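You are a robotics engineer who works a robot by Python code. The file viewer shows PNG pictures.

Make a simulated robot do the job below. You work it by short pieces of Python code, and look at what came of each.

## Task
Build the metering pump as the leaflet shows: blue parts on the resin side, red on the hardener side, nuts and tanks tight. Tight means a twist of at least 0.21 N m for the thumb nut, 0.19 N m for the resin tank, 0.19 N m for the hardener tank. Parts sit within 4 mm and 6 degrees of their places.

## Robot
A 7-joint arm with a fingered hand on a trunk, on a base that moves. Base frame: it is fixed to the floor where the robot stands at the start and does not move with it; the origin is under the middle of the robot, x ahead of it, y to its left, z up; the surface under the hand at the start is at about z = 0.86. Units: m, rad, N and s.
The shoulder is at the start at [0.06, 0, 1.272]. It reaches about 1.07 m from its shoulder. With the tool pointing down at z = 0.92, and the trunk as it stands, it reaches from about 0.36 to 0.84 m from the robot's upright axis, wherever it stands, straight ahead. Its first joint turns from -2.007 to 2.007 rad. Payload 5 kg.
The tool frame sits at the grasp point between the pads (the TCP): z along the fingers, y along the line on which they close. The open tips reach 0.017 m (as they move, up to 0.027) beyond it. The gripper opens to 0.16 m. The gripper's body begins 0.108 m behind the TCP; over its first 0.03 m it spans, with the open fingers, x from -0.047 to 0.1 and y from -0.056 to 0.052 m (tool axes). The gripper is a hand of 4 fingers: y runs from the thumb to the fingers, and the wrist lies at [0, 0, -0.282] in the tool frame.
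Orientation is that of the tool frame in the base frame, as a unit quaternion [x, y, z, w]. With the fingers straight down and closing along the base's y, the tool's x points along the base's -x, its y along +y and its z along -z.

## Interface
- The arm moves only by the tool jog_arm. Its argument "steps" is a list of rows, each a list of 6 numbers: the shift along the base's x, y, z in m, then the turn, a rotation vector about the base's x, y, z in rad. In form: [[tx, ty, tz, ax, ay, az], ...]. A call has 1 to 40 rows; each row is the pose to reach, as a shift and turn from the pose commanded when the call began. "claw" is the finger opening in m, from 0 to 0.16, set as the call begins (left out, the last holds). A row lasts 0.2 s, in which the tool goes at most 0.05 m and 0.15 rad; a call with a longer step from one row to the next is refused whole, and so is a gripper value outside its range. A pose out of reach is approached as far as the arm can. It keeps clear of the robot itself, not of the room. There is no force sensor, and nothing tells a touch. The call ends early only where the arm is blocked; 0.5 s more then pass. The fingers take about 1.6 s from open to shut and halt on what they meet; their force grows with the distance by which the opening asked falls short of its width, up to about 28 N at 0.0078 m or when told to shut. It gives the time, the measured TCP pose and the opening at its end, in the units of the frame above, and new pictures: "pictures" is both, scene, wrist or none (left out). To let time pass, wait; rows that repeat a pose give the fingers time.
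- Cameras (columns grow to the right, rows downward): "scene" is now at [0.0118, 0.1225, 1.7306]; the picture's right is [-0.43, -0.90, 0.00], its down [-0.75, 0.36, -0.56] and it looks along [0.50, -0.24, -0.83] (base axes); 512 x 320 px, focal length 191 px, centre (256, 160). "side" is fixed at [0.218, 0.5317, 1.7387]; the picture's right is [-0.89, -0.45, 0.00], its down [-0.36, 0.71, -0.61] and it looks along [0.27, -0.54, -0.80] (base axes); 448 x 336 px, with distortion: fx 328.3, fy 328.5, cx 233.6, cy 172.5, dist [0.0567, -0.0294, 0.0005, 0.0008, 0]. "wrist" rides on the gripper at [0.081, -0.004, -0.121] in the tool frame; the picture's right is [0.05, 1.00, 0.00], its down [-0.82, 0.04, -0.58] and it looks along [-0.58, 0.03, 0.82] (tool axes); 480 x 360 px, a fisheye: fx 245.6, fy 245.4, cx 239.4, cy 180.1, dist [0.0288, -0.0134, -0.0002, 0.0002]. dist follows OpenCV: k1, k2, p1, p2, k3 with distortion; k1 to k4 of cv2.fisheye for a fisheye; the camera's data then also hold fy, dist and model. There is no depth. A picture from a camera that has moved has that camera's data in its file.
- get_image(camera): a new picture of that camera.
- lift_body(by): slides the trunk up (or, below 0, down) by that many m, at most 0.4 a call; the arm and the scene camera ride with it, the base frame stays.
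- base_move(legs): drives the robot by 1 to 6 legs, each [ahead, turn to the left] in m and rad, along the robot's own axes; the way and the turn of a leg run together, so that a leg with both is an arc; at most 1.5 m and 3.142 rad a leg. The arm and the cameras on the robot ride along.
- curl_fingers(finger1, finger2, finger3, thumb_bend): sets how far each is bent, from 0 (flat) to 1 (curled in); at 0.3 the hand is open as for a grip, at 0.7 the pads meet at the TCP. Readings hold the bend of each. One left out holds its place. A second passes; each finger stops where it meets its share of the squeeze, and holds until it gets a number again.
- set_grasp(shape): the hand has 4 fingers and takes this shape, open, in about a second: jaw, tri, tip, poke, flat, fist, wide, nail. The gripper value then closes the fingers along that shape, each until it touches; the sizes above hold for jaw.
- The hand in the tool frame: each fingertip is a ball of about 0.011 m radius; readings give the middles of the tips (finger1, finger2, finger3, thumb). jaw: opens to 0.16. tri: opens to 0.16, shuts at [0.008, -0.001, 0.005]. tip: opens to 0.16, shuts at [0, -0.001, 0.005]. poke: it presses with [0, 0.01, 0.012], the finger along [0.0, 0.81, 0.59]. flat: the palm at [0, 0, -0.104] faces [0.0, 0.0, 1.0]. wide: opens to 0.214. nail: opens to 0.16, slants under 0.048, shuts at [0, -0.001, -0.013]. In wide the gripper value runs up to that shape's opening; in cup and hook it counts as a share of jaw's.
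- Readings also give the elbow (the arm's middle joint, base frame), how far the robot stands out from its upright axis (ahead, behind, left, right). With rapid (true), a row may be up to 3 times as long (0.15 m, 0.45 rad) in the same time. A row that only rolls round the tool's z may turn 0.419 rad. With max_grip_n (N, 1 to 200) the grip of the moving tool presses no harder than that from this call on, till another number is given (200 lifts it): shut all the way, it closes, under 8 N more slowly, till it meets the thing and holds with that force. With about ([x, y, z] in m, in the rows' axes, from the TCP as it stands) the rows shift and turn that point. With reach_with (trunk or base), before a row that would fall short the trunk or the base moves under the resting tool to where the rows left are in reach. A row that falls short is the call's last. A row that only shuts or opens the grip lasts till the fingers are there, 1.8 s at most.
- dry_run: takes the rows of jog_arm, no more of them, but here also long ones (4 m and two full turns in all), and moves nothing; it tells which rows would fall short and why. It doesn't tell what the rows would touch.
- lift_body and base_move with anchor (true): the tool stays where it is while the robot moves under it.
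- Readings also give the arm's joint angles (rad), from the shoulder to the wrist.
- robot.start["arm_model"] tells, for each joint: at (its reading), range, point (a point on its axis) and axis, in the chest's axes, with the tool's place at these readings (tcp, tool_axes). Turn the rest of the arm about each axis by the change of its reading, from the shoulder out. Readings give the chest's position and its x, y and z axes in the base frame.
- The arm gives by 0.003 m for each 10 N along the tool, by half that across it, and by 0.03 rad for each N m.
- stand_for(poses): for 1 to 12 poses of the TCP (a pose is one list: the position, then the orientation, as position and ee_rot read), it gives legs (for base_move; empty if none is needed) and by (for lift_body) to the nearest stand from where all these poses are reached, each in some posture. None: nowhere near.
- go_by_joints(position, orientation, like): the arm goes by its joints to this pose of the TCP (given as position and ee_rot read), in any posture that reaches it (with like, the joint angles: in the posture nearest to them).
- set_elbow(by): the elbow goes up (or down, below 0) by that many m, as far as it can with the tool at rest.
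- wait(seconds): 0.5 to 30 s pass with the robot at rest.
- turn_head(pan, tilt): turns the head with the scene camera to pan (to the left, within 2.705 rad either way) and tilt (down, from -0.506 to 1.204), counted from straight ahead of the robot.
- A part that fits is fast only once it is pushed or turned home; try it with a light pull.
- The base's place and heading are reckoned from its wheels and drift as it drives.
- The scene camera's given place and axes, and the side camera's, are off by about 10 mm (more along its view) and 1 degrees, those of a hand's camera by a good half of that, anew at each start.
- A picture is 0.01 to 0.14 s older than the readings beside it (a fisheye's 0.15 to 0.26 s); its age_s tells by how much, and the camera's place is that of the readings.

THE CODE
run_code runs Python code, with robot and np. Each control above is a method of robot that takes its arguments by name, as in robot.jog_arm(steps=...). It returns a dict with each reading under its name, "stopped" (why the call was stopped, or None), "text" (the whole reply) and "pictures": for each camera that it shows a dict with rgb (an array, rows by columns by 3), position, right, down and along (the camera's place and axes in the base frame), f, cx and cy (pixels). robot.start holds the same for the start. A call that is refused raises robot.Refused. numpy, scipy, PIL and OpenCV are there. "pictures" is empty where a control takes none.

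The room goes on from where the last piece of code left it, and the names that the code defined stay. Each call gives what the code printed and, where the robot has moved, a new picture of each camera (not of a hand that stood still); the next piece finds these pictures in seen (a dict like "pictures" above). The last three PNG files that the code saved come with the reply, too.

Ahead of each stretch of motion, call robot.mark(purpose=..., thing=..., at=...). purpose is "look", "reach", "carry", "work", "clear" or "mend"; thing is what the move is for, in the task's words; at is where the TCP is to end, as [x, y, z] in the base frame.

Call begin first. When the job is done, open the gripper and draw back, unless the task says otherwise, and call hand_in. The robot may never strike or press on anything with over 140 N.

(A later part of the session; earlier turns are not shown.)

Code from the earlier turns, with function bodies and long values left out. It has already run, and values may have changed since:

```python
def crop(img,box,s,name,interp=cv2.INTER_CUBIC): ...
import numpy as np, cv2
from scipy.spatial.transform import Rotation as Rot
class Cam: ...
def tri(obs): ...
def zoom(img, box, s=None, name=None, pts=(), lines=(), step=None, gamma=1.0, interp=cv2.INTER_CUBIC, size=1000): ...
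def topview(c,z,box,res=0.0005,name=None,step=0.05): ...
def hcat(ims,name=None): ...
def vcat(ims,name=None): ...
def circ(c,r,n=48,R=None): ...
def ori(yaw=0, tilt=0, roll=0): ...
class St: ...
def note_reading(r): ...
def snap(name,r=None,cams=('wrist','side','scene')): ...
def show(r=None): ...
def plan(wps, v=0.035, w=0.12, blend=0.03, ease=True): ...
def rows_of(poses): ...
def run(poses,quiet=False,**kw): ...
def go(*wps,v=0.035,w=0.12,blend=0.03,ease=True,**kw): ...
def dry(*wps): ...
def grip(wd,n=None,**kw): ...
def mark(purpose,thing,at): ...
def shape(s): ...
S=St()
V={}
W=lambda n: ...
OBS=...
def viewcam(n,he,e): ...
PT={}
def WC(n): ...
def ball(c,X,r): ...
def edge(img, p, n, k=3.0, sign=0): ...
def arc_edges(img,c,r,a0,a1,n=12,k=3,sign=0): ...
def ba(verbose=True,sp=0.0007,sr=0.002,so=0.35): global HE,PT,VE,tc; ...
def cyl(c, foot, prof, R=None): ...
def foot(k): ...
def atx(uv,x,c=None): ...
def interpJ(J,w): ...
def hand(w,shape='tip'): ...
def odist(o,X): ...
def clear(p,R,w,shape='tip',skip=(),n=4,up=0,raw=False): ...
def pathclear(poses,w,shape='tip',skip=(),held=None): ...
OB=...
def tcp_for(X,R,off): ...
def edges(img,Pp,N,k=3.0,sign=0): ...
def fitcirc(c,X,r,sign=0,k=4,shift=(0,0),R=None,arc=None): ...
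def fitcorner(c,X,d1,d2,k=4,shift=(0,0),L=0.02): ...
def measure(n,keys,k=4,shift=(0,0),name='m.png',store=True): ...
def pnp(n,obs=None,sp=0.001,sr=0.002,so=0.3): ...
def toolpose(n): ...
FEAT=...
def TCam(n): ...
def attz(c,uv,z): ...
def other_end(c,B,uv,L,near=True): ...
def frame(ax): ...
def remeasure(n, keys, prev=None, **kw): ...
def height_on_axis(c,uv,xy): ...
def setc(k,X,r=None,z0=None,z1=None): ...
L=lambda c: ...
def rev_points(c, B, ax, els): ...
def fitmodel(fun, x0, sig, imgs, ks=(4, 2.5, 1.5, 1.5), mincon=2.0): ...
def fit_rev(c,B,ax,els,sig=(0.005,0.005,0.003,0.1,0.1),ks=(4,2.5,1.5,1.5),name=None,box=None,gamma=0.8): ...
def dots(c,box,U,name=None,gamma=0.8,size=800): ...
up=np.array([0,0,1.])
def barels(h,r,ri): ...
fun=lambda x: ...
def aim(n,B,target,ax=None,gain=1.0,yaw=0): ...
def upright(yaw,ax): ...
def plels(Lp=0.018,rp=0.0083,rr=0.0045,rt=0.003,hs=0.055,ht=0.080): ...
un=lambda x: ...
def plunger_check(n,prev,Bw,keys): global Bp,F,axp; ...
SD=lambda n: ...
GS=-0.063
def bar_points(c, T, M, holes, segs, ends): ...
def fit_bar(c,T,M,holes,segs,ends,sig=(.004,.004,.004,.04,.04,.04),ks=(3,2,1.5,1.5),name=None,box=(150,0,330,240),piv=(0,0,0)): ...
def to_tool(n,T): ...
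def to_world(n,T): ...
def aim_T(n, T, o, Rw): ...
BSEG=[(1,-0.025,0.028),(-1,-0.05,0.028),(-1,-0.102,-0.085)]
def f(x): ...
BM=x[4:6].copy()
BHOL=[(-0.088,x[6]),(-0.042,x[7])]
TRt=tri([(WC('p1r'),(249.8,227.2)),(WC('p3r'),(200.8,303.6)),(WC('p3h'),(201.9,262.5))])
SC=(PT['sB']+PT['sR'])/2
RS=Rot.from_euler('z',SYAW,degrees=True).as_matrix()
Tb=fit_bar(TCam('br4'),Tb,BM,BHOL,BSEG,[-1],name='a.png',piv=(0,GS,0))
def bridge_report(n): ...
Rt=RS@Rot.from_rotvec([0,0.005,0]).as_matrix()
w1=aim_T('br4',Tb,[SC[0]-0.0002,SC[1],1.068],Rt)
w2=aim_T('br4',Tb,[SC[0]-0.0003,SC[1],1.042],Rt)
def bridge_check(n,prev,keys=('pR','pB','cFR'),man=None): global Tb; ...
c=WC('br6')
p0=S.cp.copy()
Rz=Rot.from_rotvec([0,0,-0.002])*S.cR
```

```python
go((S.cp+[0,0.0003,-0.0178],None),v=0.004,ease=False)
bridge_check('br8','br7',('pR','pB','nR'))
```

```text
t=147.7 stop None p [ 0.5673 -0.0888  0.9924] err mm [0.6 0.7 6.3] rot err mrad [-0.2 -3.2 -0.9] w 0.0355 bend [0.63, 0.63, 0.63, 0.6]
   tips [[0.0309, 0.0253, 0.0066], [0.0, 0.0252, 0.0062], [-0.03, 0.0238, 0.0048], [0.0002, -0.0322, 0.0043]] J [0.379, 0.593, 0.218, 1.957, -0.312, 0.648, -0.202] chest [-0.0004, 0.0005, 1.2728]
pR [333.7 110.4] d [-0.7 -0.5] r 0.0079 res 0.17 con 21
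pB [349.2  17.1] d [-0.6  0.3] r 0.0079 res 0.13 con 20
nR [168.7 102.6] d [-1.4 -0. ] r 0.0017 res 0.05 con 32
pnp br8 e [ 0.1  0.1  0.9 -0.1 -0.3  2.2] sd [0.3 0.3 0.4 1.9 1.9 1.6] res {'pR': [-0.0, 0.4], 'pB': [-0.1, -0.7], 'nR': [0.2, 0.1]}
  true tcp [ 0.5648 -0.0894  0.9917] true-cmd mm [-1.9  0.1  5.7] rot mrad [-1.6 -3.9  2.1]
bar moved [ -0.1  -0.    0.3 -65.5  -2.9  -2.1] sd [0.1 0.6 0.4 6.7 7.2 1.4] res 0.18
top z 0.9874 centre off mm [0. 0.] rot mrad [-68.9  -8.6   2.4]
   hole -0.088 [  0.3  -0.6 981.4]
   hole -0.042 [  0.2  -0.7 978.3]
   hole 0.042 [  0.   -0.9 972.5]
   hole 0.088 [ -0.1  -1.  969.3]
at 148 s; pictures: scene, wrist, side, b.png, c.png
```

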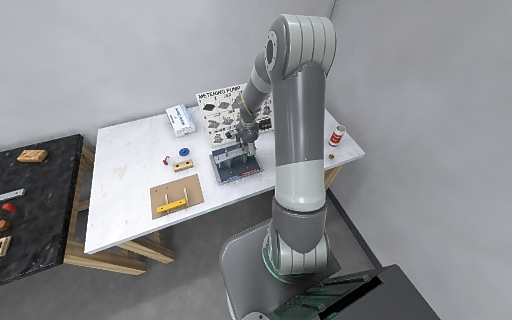

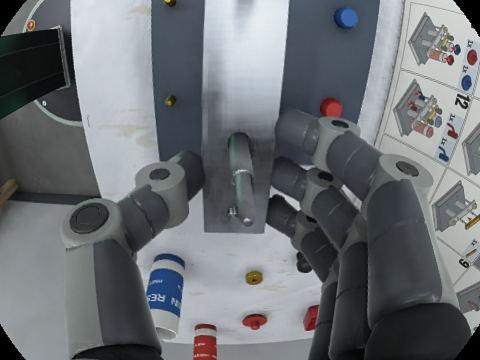

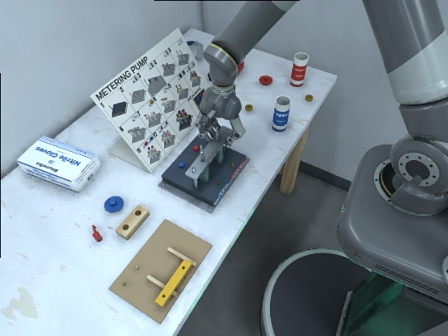

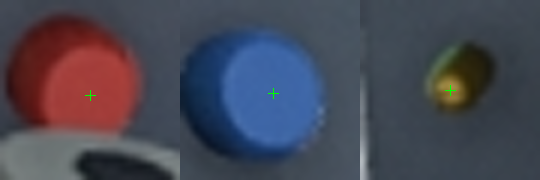

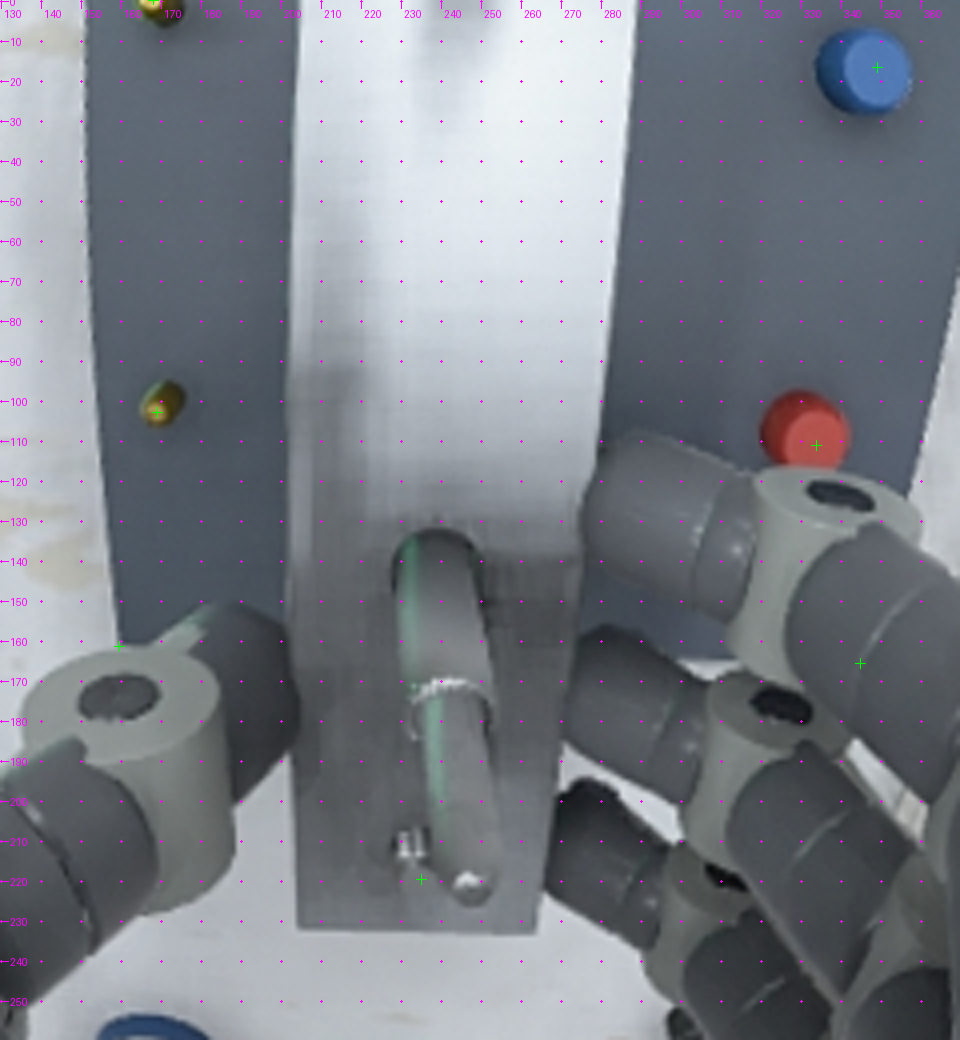

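```python
c=WC('br8'); print('R tip pred',c.proj(TRt[0]))
stud=[c.proj(circ(PT['sR']-up*h,r)) for h,r in((0,0.0028),(0.003,0.004),(0.007,0.004))]
hcat([zoom(c,(215,190,265,240),12,gamma=0.7),zoom(c,(215,190,265,240),12,gamma=0.7,lines=stud)],'a.png')
hcat([zoom(SD(n),(175,115,240,195),9,step=0,gamma=0.8) for n in('br7','br8')],'b.png')
```

```text
R tip pred [249.473  223.0051]
at 148 s; pictures: a.png, b.png
```

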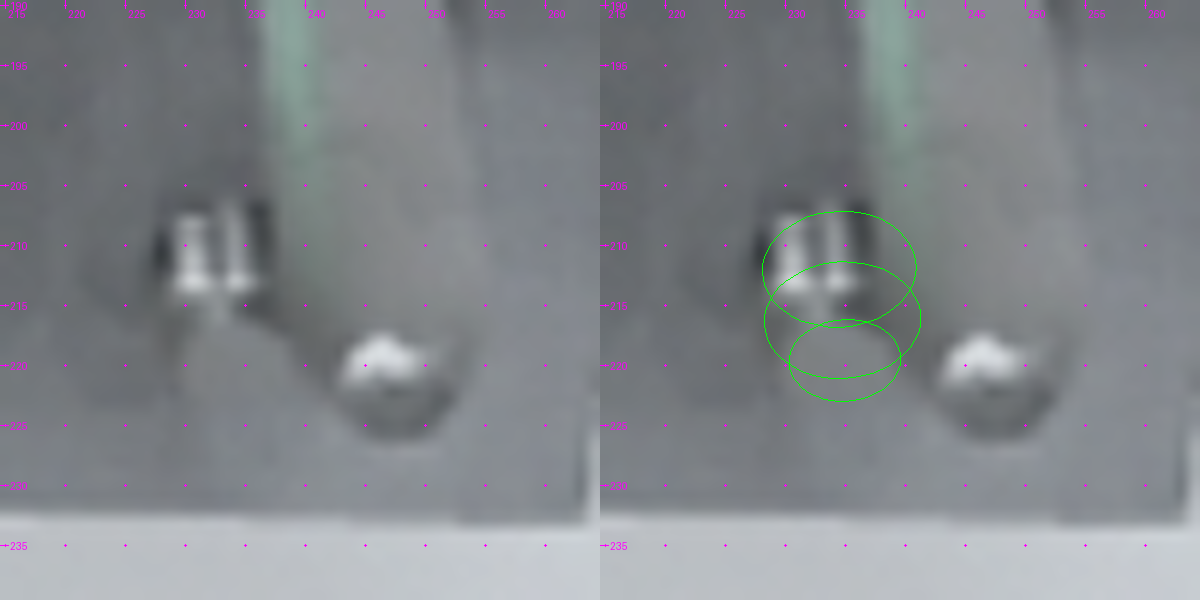

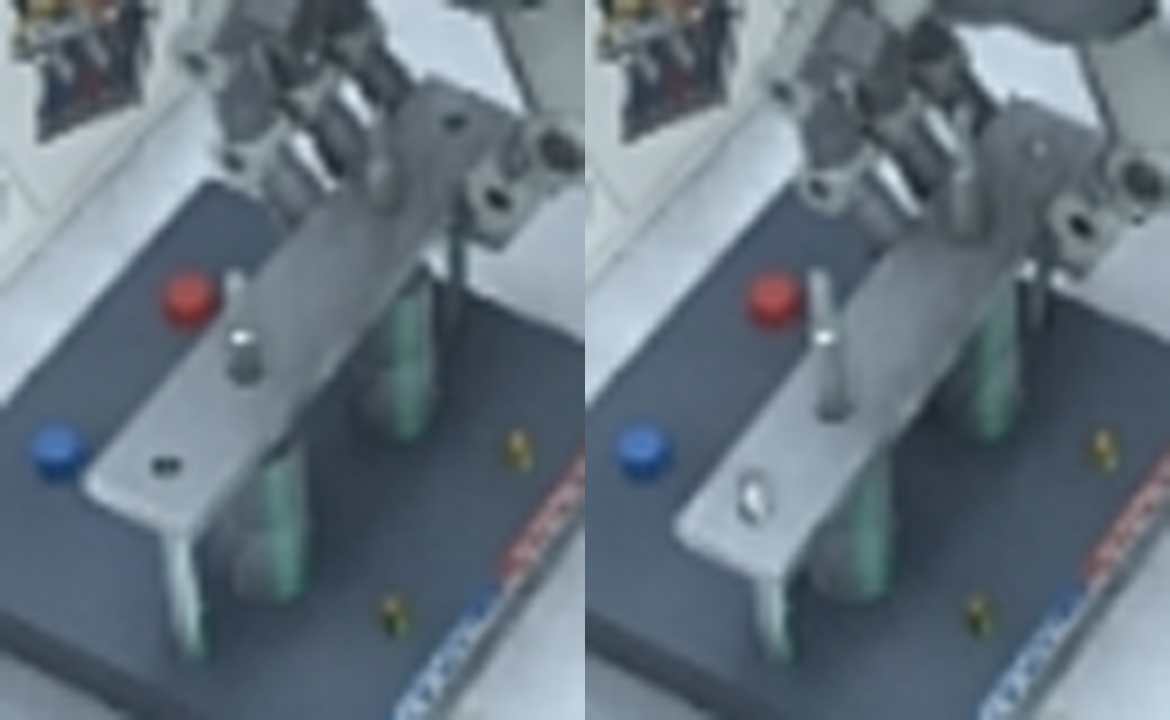

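```python
mark('mend','bridge',S.cp)
p0=S.cp.copy()
go((p0+[-0.0002,0.0004,0.005],None),(p0+[-0.0006,0.0012,0.005],None),(p0+[-0.0006,0.0012,0.001],None),v=0.003,blend=0,ease=False)
bridge_check('br9','br8',('pR','pB','nR'))
```

```text
t=148.8 stop None p [ 0.5673 -0.0884  0.9923] err mm [ 1.2 -0.1  5.2] rot err mrad [-0.2 -3.2 -0.9] w 0.0355 bend [0.63, 0.63, 0.63, 0.6]
   tips [[0.0309, 0.0253, 0.0066], [0.0, 0.0252, 0.0062], [-0.03, 0.0238, 0.0048], [0.0002, -0.0322, 0.0043]] J [0.379, 0.593, 0.218, 1.957, -0.311, 0.649, -0.202] chest [-0.0003, 0.0003, 1.2726]
pR [333.9 111.1] d [ 0.3 -0.2] r 0.0081 res 0.26 con 21
pB [349.1  17.8] d [0.1 0.9] r 0.0078 res 0.15 con 24
nR [168.5 103.4] d [-0.4  0.1] r 0.0017 res 0.06 con 36
pnp br9 e [ 0.1  0.1  0.5  0.2 -0.3  2. ] sd [0.3 0.3 0.4 1.9 1.9 1.6] res {'pR': [-0.2, 0.4], 'pB': [-0.0, -0.8], 'nR': [0.3, 0.2]}
  true tcp [ 0.5649 -0.089   0.9913] true-cmd mm [-1.2 -0.6  4.3] rot mrad [ 0.1 -3.1  1.2]
bar moved [-0.  -0.3  0.3 -1.5 -2.2  3.5] sd [0.1 0.7 0.5 7.3 6.4 1.6] res 0.17
top z 0.9873 centre off mm [-0.1  0.2] rot mrad [-68.8  -9.8   5.1]
   hole -0.088 [  0.4  -0.4 981.4]
   hole -0.042 [  0.2  -0.5 978.3]
   hole 0.042 [ -0.2  -0.7 972.5]
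   hole 0.088 [ -0.4  -0.8 969.3]
at 149 s; pictures: scene, wrist, side, b.png, c.png
```

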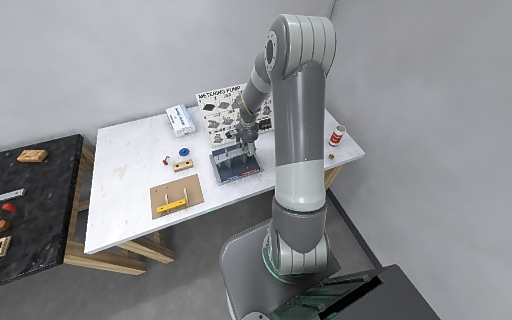

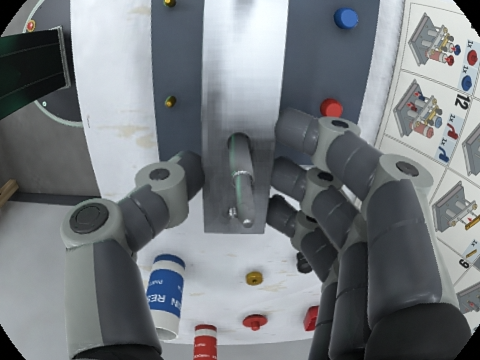

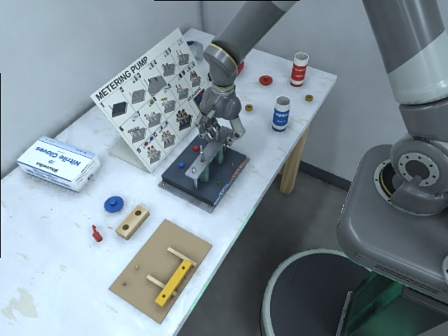

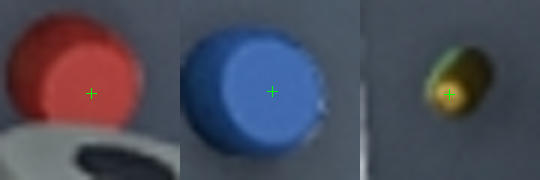

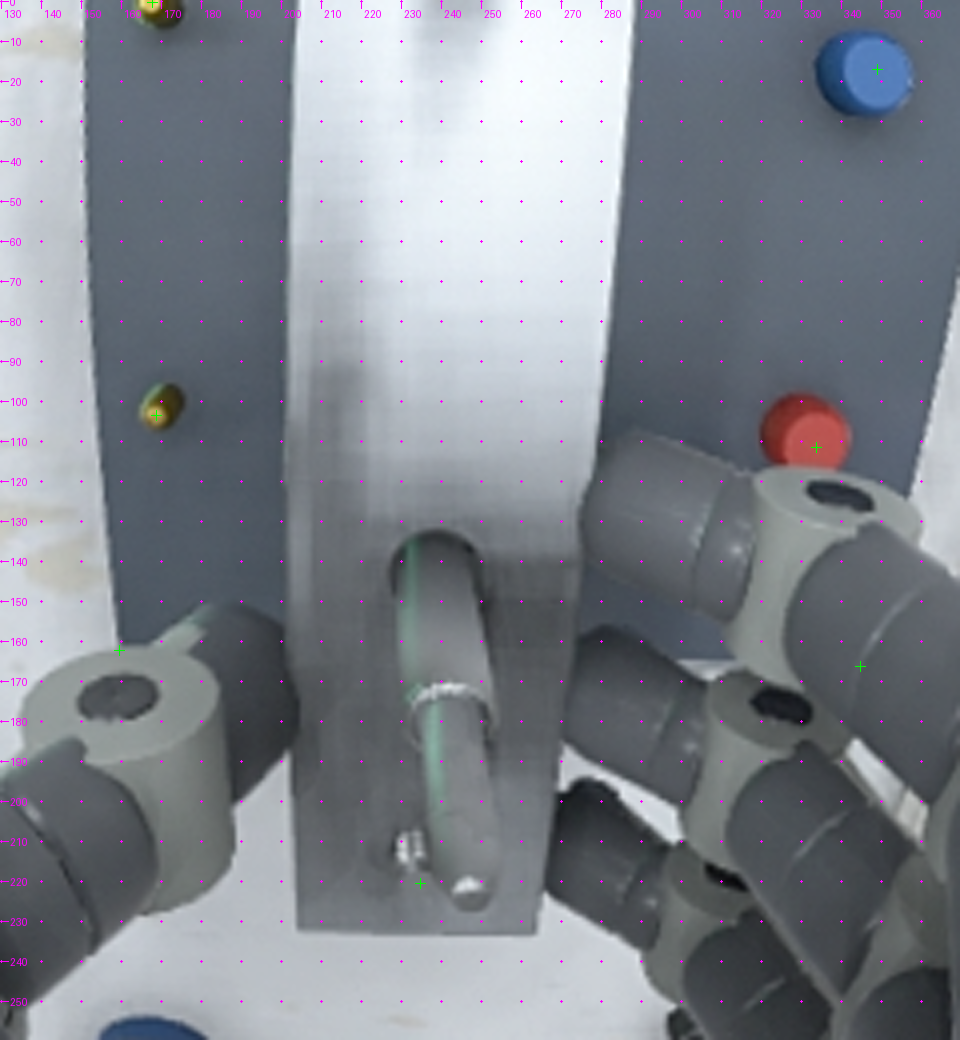

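```python
piv=np.array([PT['sR'][0],PT['sR'][1],0.9815]); dR=Rot.from_rotvec(RS@[0.04,0.006,0])
pn=piv+dR.apply(S.cp+[0,0,0.0075]-piv)
go((pn,dR*S.cR),v=0.003,ease=False)
bridge_check('br10','br9',('pR','pB','nR'))
c=WC('br10'); o,Rw=to_world('br10',Tb)
hole=c.proj(circ(o+Rw@[0,-0.088,0],0.0049,R=Rw)); stud=[c.proj(circ(PT['sR']-up*h,r)) for h,r in((0,0.0028),)]
hcat([zoom(c,(215,190,265,240),12,gamma=0.7),zoom(c,(215,190,265,240),12,gamma=0.7,lines=stud+[(hole,(255,0,0))])],'a.png')
```

```text
t=149.9 stop None p [ 0.5662 -0.0888  0.9945] err mm [ 0.   0.1 -1. ] rot err mrad [-3.6 -2.   1.5] w 0.0354 bend [0.63, 0.63, 0.63, 0.6]
   tips [[0.0309, 0.0253, 0.0066], [0.0, 0.0252, 0.0062], [-0.03, 0.0238, 0.0048], [0.0002, -0.0322, 0.0043]] J [0.429, 0.593, 0.255, 1.953, -0.281, 0.672, -0.257] chest [0.0005, -0.0005, 1.272]
pR [334. 113.] d [ 0.2 -1.2] r 0.0077 res 0.38 con 24
pB [347.4  21.8] d [-0.1 -0.1] r 0.0077 res 0.10 con 25
nR [172.  105.1] d [-1.2 -0.5] r 0.0013 res 0.14 con 27
pnp br10 e [ 0.5 -0.5 -0.2 -0.1 -0.5  1.1] sd [0.3 0.3 0.5 1.9 2.  1.6] res {'pR': [-0.3, 0.6], 'pB': [-0.0, -0.8], 'nR': [0.4, 0.1]}
  true tcp [ 0.5634 -0.0893  0.9944] true-cmd mm [-2.8 -0.4 -1.1] rot mrad [-1.5 -2.4  1.9]
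bar moved [-0.2 -0.1 -0.8 -4.3 -5.2 -4.4] sd [ 0.1  0.5  0.4  6.5 11.   1.2] res 0.18
top z 0.9919 centre off mm [-1.6 -0.2] rot mrad [-34.7  -8.5   1.6]
   hole -0.088 [ -1.3  -0.6 983. ]
   hole -0.042 [ -1.4  -0.6 981.4]
   hole 0.042 [ -1.5  -0.7 978.4]
   hole 0.088 [ -1.6  -0.7 976.8]
at 150 s; pictures: scene, wrist, side, b.png, c.png, a.png
```

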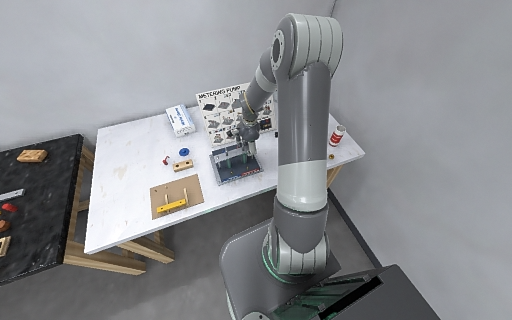

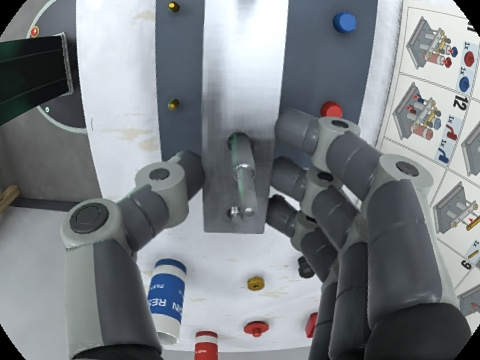

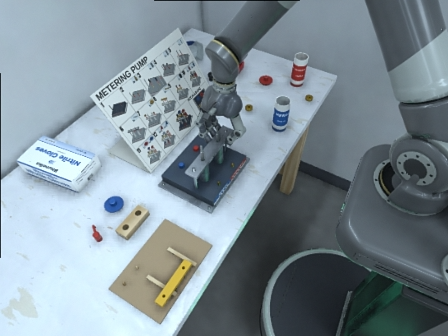

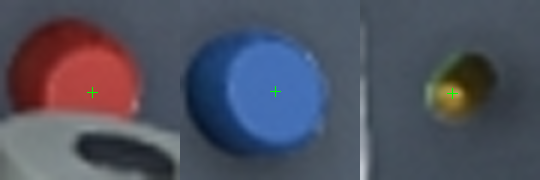

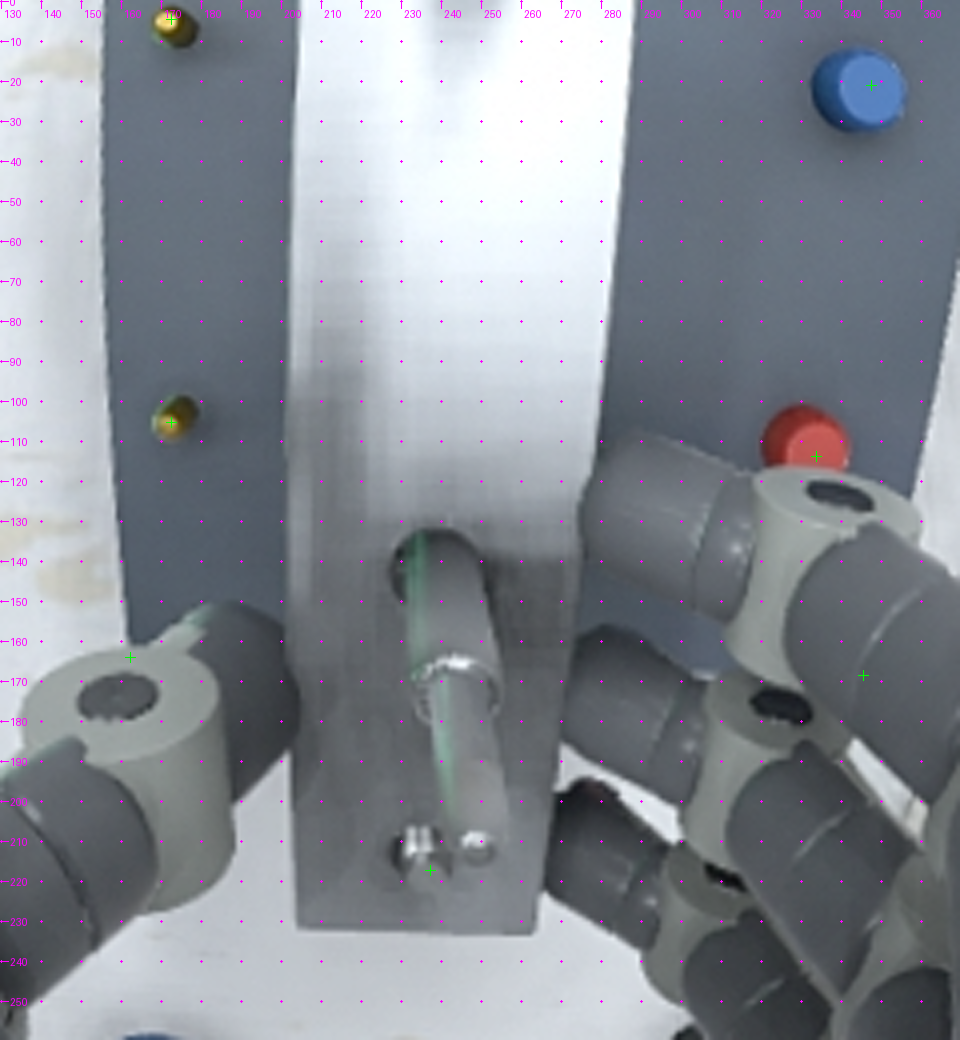

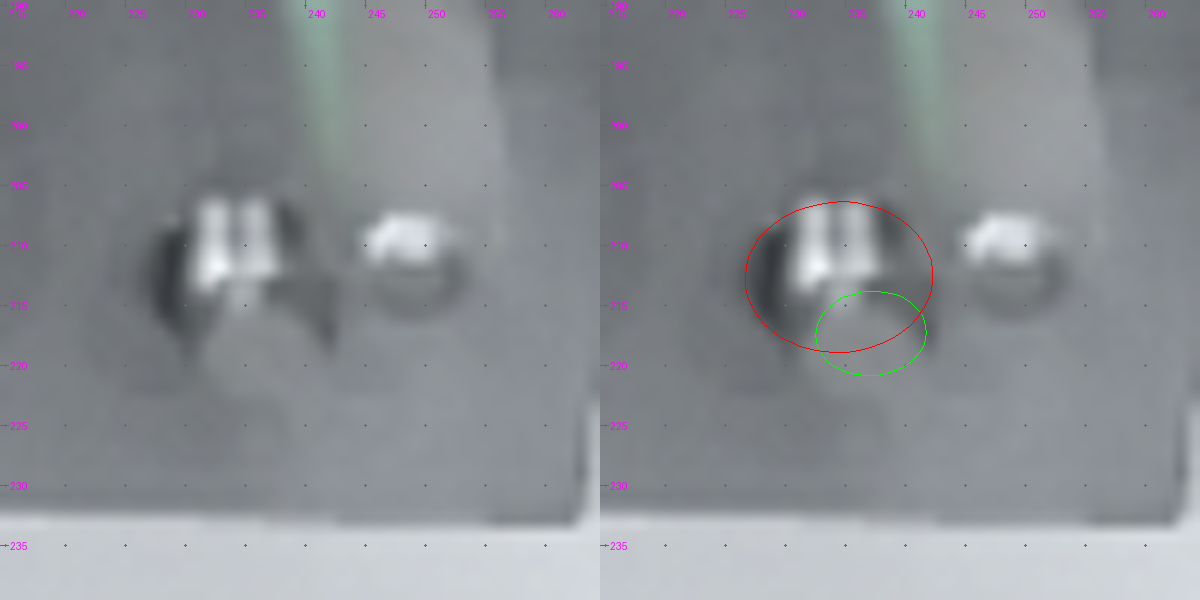

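```python
p0=S.cp.copy(); R0_=S.cR
go((p0+[0.0008,0.0002,-0.001],None),(p0+[0.0011,0.0002,-0.0035],None),(p0+[0.0013,0.0002,-0.0055],None),v=0.0015,blend=0,ease=False)
bridge_check('br11','br10',('pR','pB','nR','nB'))
```

```text
t=151.0 stop None p [ 0.5671 -0.0878  0.9909] err mm [-0.4  0.9  0.9] rot err mrad [-3.7 -2.   3. ] w 0.0354 bend [0.63, 0.63, 0.63, 0.6]
   tips [[0.0309, 0.0253, 0.0066], [0.0, 0.0252, 0.0062], [-0.03, 0.0238, 0.0048], [0.0002, -0.0322, 0.0043]] J [0.428, 0.604, 0.251, 1.948, -0.281, 0.663, -0.255] chest [0.0005, -0.0005, 1.272]
pR [334.3 113.9] d [ 0.9 -1.1] r 0.0077 res 0.39 con 22
pB [348.2  21.2] d [0.8 1.3] r 0.0078 res 0.19 con 21
nR [169.4 106.6] d [ 1.5 -0.3] r 0.0018 res 0.09 con 37
nB [168.8   4.3] d [1.4 0.5] r 0.0017 res 0.08 con 66
pnp br11 e [-0.5 -0.3  0.8 -0.3  0.   0. ] sd [0.3 0.2 0.4 1.9 1.9 1.4] res {'pR': [-0.2, 1.0], 'pB': [-0.2, -0.9], 'nR': [0.1, 0.2], 'nB': [0.2, -0.2]}
  true tcp [ 0.5651 -0.0893  0.99  ] true-cmd mm [-2.4 -0.6 -0. ] rot mrad [-1.4 -0.6  0. ]
bar moved [-0.   0.2  0.1 -2.  -4.7  4.8] sd [0.1 0.6 0.5 7.  9.8 1.6] res 0.24
top z 0.9874 centre off mm [-0.1  0.1] rot mrad [-36.7 -11.3   4.7]
   hole -0.088 [  0.5  -0.2 978.7]
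   hole -0.042 [  0.3  -0.3 977. ]
   hole 0.042 [ -0.1  -0.3 973.9]
   hole 0.088 [ -0.3  -0.4 972.2]
at 151 s; pictures: scene, wrist, side, b.png, c.png
```

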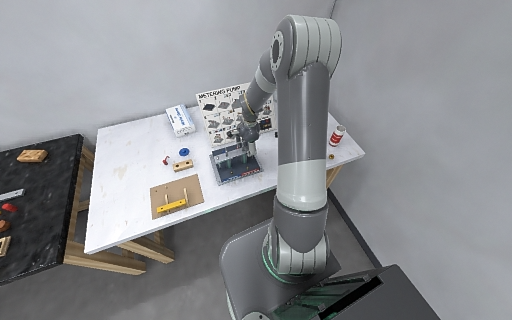

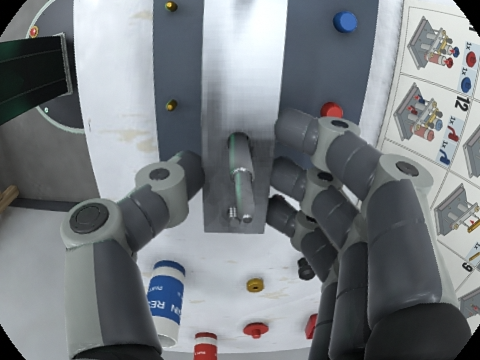

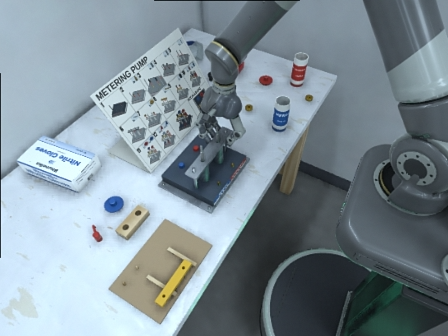

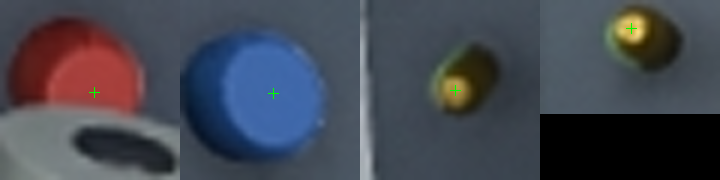

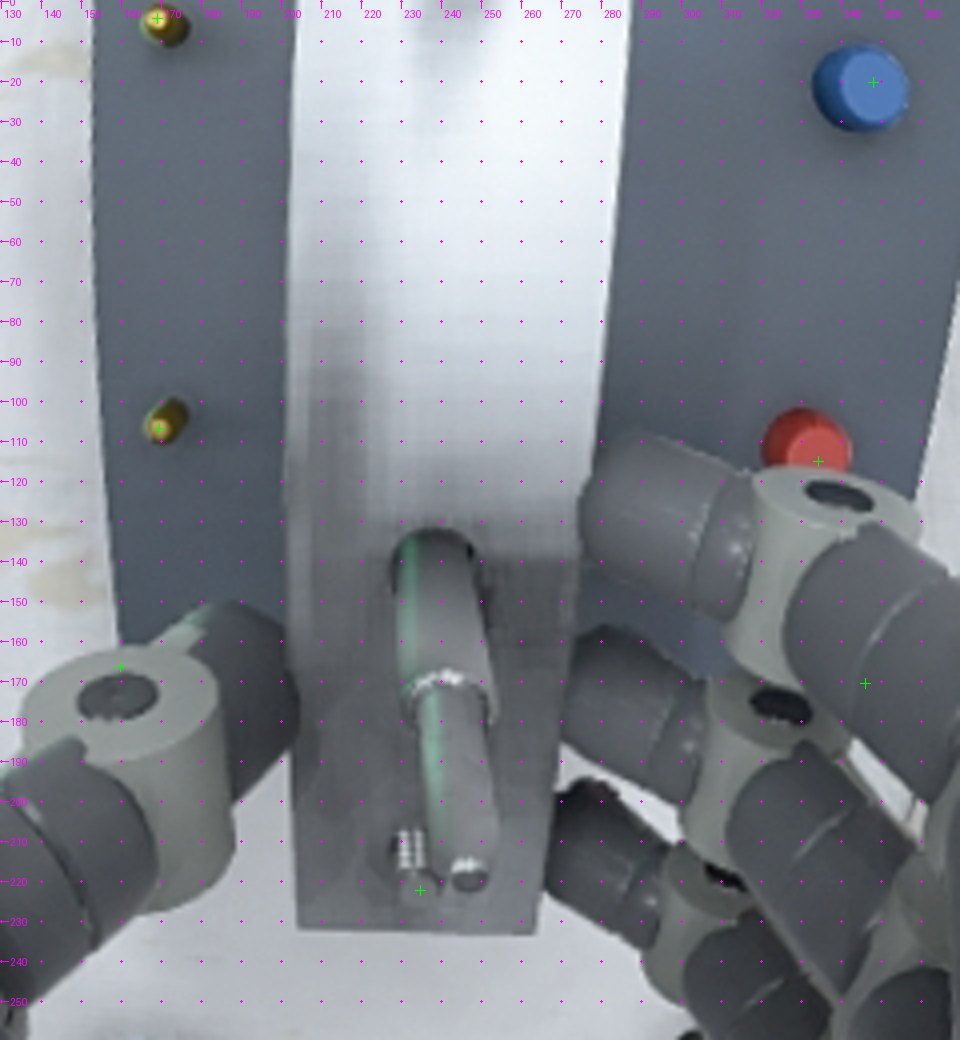

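```python
mark('carry','bridge',S.cp-[0,0,0.004])
piv=SC+RS@[0,0.042,0]; piv[2]=0.974; dR=Rot.from_rotvec(RS@[0.034,0,0])
pn=piv+dR.apply(S.cp-piv)+[-0.0004,0,0.0003]
go((pn,dR*S.cR),v=0.002,ease=False)
mark('clear','bridge',S.cp)
grip(0.058)
n='br12'; snap(n); remeasure(n,['pB','nR','nB'],'br11',name='b.png')
Tw=fit_bar(WC(n),(np.array([SC[0],SC[1],0.986]),RS),BM,[],[(1,-0.1,0.028),(-1,-0.1,0.028)],[-1],name='a.png',piv=(0,GS,0))
print(Tw[0],Rot.from_matrix(RS.T@Tw[1]).as_rotvec())
```

```text
t=151.7 stop None p [ 0.5668 -0.0893  0.9855] err mm [-0.3 -0.1 -1.2] rot err mrad [ 2.2 -0.4 -4.6] w 0.0354 bend [0.63, 0.63, 0.63, 0.6]
   tips [[0.0309, 0.0253, 0.0066], [0.0, 0.0252, 0.0062], [-0.03, 0.0238, 0.0048], [0.0002, -0.0322, 0.0043]] J [0.475, 0.623, 0.284, 1.941, -0.25, 0.665, -0.302] chest [0.0004, -0.001, 1.272]
t=152.9 stop None p [ 0.5671 -0.0882  0.9849] err mm [ 0.   1.  -1.8] rot err mrad [ 2.2 -0.4 -4.6] w 0.0582 bend [0.56, 0.56, 0.56, 0.55]
   tips [[0.03, 0.0394, 0.0054], [0.0006, 0.0399, 0.006], [-0.0297, 0.0395, 0.0064], [0.0002, -0.0419, 0.004]] J [0.475, 0.623, 0.284, 1.939, -0.25, 0.665, -0.302] chest [0.0003, -0.0004, 1.2721]
pB [348.   24.1] d [0.  1.2] r 0.0077 res 0.12 con 21
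nR [168.7 110.5] d [-0.8 -0. ] r 0.0009 res 0.08 con 29
nB [168.    7.6] d [-1.4  0.5] r 0.0018 res 0.06 con 69
pnp br12 e [ 0.2  0.2  0.1 -0.5  0.5  2.4] sd [0.3 0.2 0.4 2.  1.9 1.7] res {'pB': [-0.2, -0.6], 'nR': [-0.2, 0.7], 'nB': [0.6, -0.1]}
  true tcp [ 0.5652 -0.0893  0.9855] true-cmd mm [-1.8 -0.1 -1.3] rot mrad [ 3.3 -1.5  0.2]
bar moved [  0.2   1.7  -1.4 -18.9   3.6   2.3] sd [ 0.1  0.5  0.3  5.8 12.5  1. ] res 0.17
[ 0.5672 -0.0235  0.9834] [-0.0189  0.0036  0.0023]
at 153 s; pictures: scene, wrist, side, b.png, a.png
```

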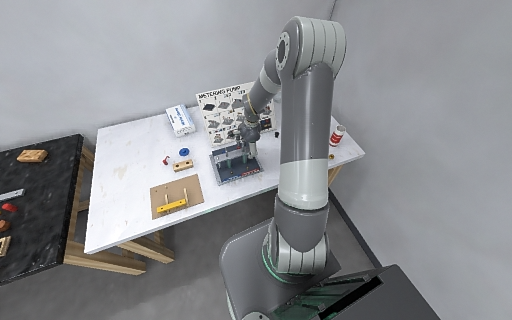

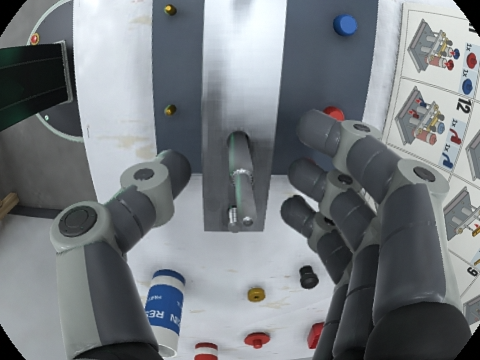

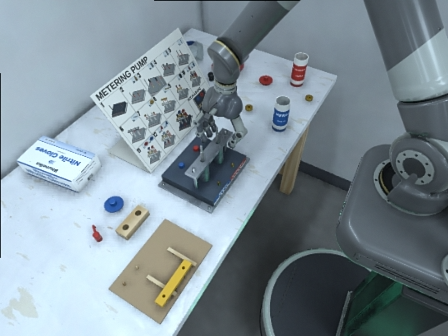

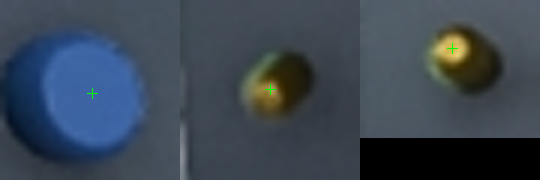

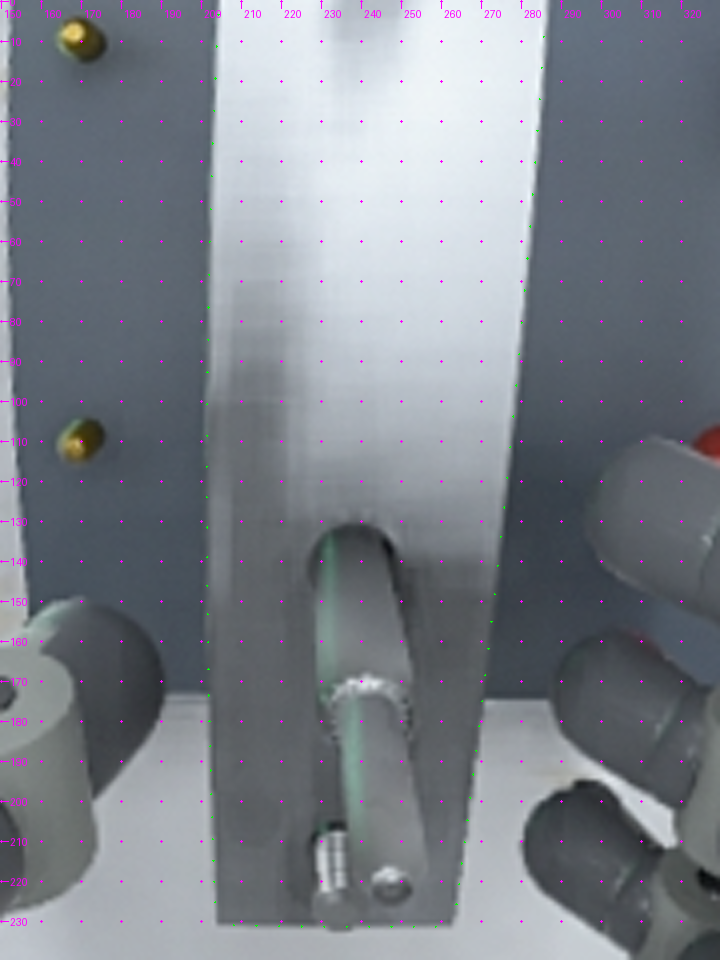

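```python
snap('c0')
for k,o in OB.items(): print(k,o if o[0]!='o' else 'obb')
print(list(V.keys()))
zoom(SD('c0'),(0,0,448,336),2,'a.png',step=20)
zoom(V['c0']['pics']['scene']['rgb'],(0,0,512,320),2,'b.png',step=20)
zoom(W('c0'),(0,0,480,360),2,'c.png',step=20)
```

```text
table ('b', 0.75, 0, 0.4, 0.8, -3.6, 0.8, 0.859)
card ('b', 0.539, 0.309, 0.085, 0.12, -3.6, 0.8, 0.8645)
yoke ('b', np.float64(0.48002849416249393), np.float64(0.3346849938426173), 0.012, 0.064, -3.4, 0.874, np.float64(0.8861586510264924))
block ('b', 0.691, 0.2387, 0.02, 0.05, -3.6, 0.86, 0.884)
base ('b', 0.5955, -0.026, 0.097, 0.105, -3.6, 0.86, 0.898)
studB ('c', np.float64(0.5731769043337184), np.float64(0.06245758439522038), 0.004, 0.86, 0.9983)
studR ('c', np.float64(0.5622173333782625), np.float64(-0.11290577659511433), 0.004, 0.86, 0.9983)
nipB ('c', 0.5182, 0.0211, 0.004, 0.86, 0.912)
nipR ('c', 0.513, -0.063, 0.004, 0.86, 0.912)
portB ('c', 0.661, 0.0125, 0.01, 0.86, 0.907)
portR ('c', 0.656, -0.0721, 0.01, 0.86, 0.907)
lidB ('c', 0.7808, 0.2125, 0.029, 0.86, 0.885)
spoutR ('c', 0.755, 0.32, 0.02, 0.86, 0.9)
leaflet obb
vB ('c', np.float64(0.5697860594309898), np.float64(0.016580011255021183), 0.0075, 0.89, 0.91)
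vBs ('c', np.float64(0.5697860594309898), np.float64(0.016580011255021183), 0.004, 0.89, 0.923)
vR ('c', np.float64(0.5652), np.float64(-0.067), 0.0075, 0.89, 0.91)
vRs ('c', np.float64(0.5652), np.float64(-0.067), 0.004, 0.89, 0.922)
spB ('c', np.float64(0.5706), np.float64(0.0165), 0.0075, 0.9, 0.943)
spR ('c', np.float64(0.5652), np.float64(-0.067), 0.0075, 0.9, 0.943)
tankB ('c', 0.4555, -0.34, 0.028, 0.86, 0.982)
tankR ('c', 0.486, -0.612, 0.028, 0.86, 0.982)
nut1 ('c', 0.5962, -0.374, 0.015, 0.86, 0.871)
nut2 ('c', 0.4057, -0.5333, 0.015, 0.86, 0.871)
knob1 ('c', 0.6762, -0.3296, 0.013, 0.86, 0.887)
knob2 ('c', 0.8166, -0.4708, 0.013, 0.86, 0.887)
lidR ('c', 0.6051, -0.5596, 0.03, 0.86, 0.87)
lidRk ('c', 0.6051, -0.5596, 0.009, 0.86, 0.886)
tray ('b', 0.785, -0.565, 0.065, 0.045, -3.6, 0.86, 0.89)
barB ('c', np.float64(0.5694067815419998), np.float64(0.016429988585746996), 0.016, 0.89, 0.974)
barR ('c', np.float64(0.564262714023108), np.float64(-0.06705615472323567), 0.016, 0.89, 0.974)
plR ('c', np.float64(0.5647090759532852), np.float64(-0.06648756033596108), 0.005, 0.96, 1.025)
plRt ('c', np.float64(0.5647090759532852), np.float64(-0.06648756033596108), 0.004, 0.96, 1.055)
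bat1 ('b', np.float64(0.4996379371517763), np.float64(0.26447931614053105), 0.048, 0.005, np.float64(-3.457079211306181), 0.86, 0.8735)
bat2 ('b', np.float64(0.5052157621354985), np.float64(0.3568109893001298), 0.048, 0.005, np.float64(-3.457079211306181), 0.86, 0.8744)
plB ('c', np.float64(0.5693593547833851), np.float64(0.01731880350482688), 0.005, 0.96, 1.027)
plBt ('c', np.float64(0.5693593547833851), np.float64(0.01731880350482688), 0.004, 0.96, 1.055)
['start', 'l1', 'l2', 'v1', 'v1g', 'v1c', 'v1h', 'v1i', 'v1j', 'v1k', 'v2g', 'v2c', 'v2h', 'v2j', 'v2k', 's1g', 's1c', 's1h', 's1i', 's1k', 's2g', 's2c', 's2h', 's2i', 's2k', 'b1g', 'b1c', 'b1h', 'b1i', 'b1j', 'b1k', 'b1r', 'b2g', 'b2c', 'b2h', 'b2i', 'b2k', 'b2r', 'p1g', 'p1c', 'p1h', 'p1i', 'p1j', 'p1k', 'p1r', 'p2g', 'p2c', 'p2h', 'p3g', 'p3c', 'p3l', 'p3m', 'p3h', 'p3i', 'p3k', 'p3r', 'br0', 'br1', 'br2', 'br3', 'br4', 'br5', 'br6', 'br7', 'br8', 'br9', 'br10', 'br11', 'br12', 'c0']
at 153 s; pictures: a.png, b.png, c.png
```

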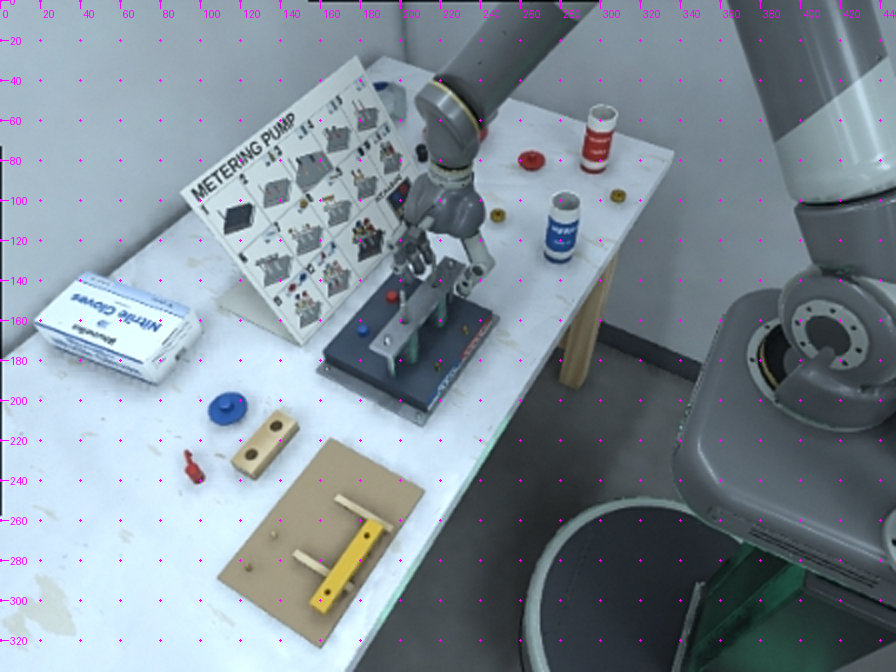

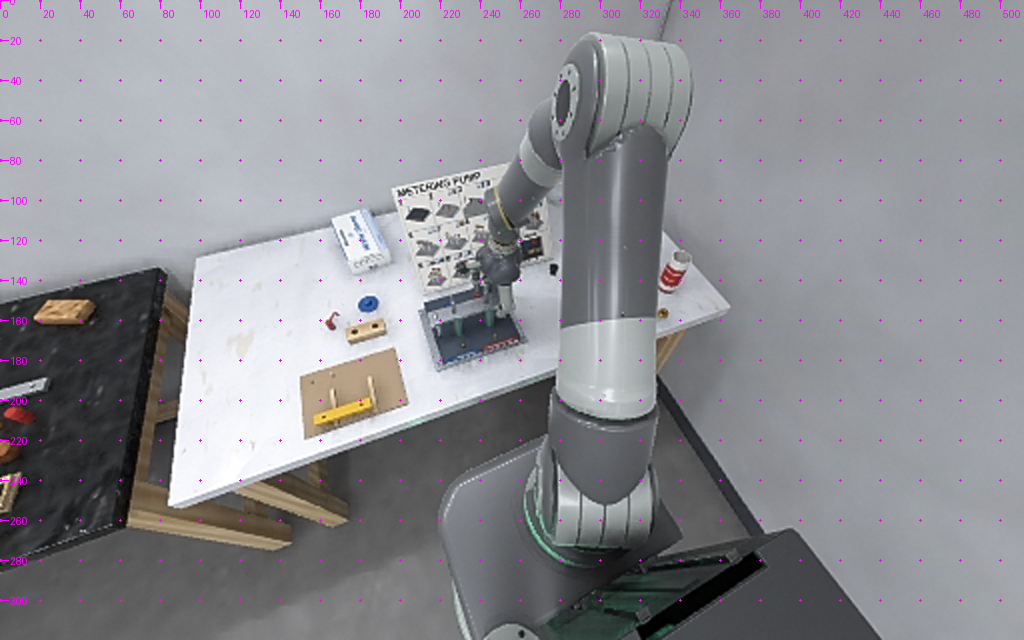

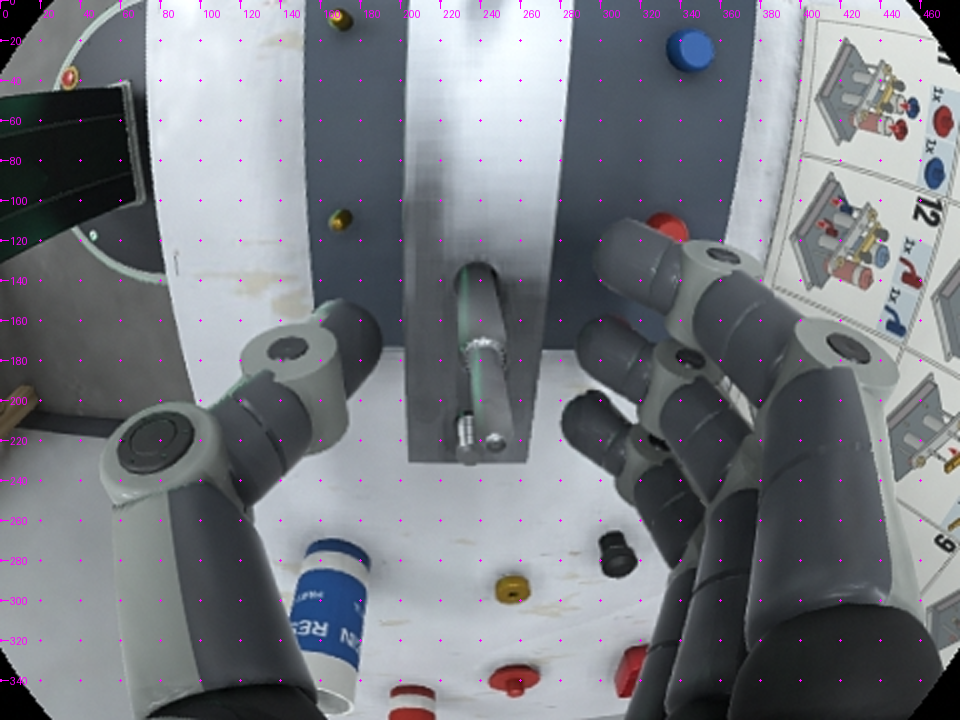

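```python
for n in ['v1g','v1c','v2c','b1g','b1c','b1h','b2c','p1c','br3','c0']:
    r=V[n]['r']; p=V[n]['p']; R=V[n]['R']
    ft=r['fingertips']; 
    print(n,r['width'],r['bend'],ft if not isinstance(ft,dict) else {k:np.round(v,4).tolist() for k,v in ft.items()})
print(S.r['text'])
c=W('c0')
zoom(c,(235,275,277,315),16,'a.png')
zoom(W('l1'),(0,0,480,360),2,'b.png',step=20)
zoom(W('l2'),(0,0,480,360),2,'c.png',step=20)
```

```text
v1g 0.025 [0.03, 0.64, 0.03, 0.64] [[0.0304, 0.1214, -0.0114], [0.0001, 0.0224, 0.006], [-0.0304, 0.1218, -0.0123], [0.0001, -0.0242, 0.0045]]
v1c 0.0141 [0.06, 0.67, 0.06, 0.67] [[0.0294, 0.1192, -0.0107], [-0.0002, 0.016, 0.0058], [-0.0299, 0.1181, -0.0084], [0.0004, -0.0175, 0.0033]]
v2c 0.0143 [0.14, 0.68, 0.13, 0.66] [[0.0306, 0.1093, -0.0027], [-0.0001, 0.0151, 0.0043], [-0.0296, 0.11, -0.0053], [0.0, -0.0192, 0.0031]]
b1g 0.0462 [0.03, 0.59, 0.01, 0.58] [[0.0304, 0.1216, -0.0134], [-0.0005, 0.0328, 0.0063], [-0.0301, 0.1251, -0.0153], [0.0003, -0.0353, 0.0041]]
b1c 0.0287 [0.14, 0.64, 0.11, 0.63] [[0.0299, 0.1093, -0.0032], [0.0005, 0.0229, 0.0057], [-0.03, 0.1135, -0.0067], [-0.0001, -0.0267, 0.0031]]
b1h 0.0282 [0.24, 0.64, 0.27, 0.63] [[0.0303, 0.0965, 0.0039], [0.0005, 0.0229, 0.0057], [-0.0299, 0.0945, 0.0039], [-0.0004, -0.0265, 0.0036]]
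b2c 0.0274 [0.13, 0.64, 0.13, 0.63] [[0.0303, 0.1111, -0.0039], [-0.0007, 0.0221, 0.0059], [-0.031, 0.1117, -0.0047], [-0.0011, -0.0261, 0.0053]]
p1c 0.0082 [0.13, 0.69, 0.15, 0.68] [[0.0302, 0.1123, -0.0052], [0.0001, 0.013, 0.0054], [-0.0301, 0.1088, -0.0021], [0.0004, -0.0152, 0.0039]]
br3 0.0355 [0.62, 0.63, 0.63, 0.6] [[0.0302, 0.0258, 0.0056], [0.0, 0.0252, 0.0062], [-0.0302, 0.0249, 0.0063], [0.0002, -0.0322, 0.0043]]
c0 0.0582 [0.56, 0.56, 0.56, 0.55] [[0.03, 0.0394, 0.0054], [0.0006, 0.0399, 0.006], [-0.0297, 0.0395, 0.0064], [0.0002, -0.0419, 0.004]]
clock: 152.9
position: [0.5671, -0.0882, 0.9849]
ee_rot: [0.723, 0.688, 0.058, -0.022]
width: 0.0582
shape: jaw
bend: [0.56, 0.56, 0.56, 0.55]
fingertips: [[0.03, 0.0394, 0.0054], [0.0006, 0.0399, 0.006], [-0.0297, 0.0395, 0.0064], [0.0002, -0.0419, 0.004]]
joint angles: [0.475, 0.623, 0.284, 1.939, -0.25, 0.665, -0.302]
elbow: [0.296, -0.1085, 1.5644]
joints allow a turn about the tool's z of: [5.061, -3.316]
trunk travel left (down, up): [-0.881, 0.109]
robot x, y, heading: [-0.0009, -0.0004, 0.0]
stands out: [0.648, 0.302, 0.345, 0.345]
chest position: [0.0003, -0.0004, 1.2721]
chest axes: [[1.0, 0.0, -0.0001], [0.0, 1.0, 0.0], [0.0001, 0.0, 1.0]]
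head pan, tilt: [-0.443, 0.979]
at 153 s; pictures: a.png, b.png, c.png
```

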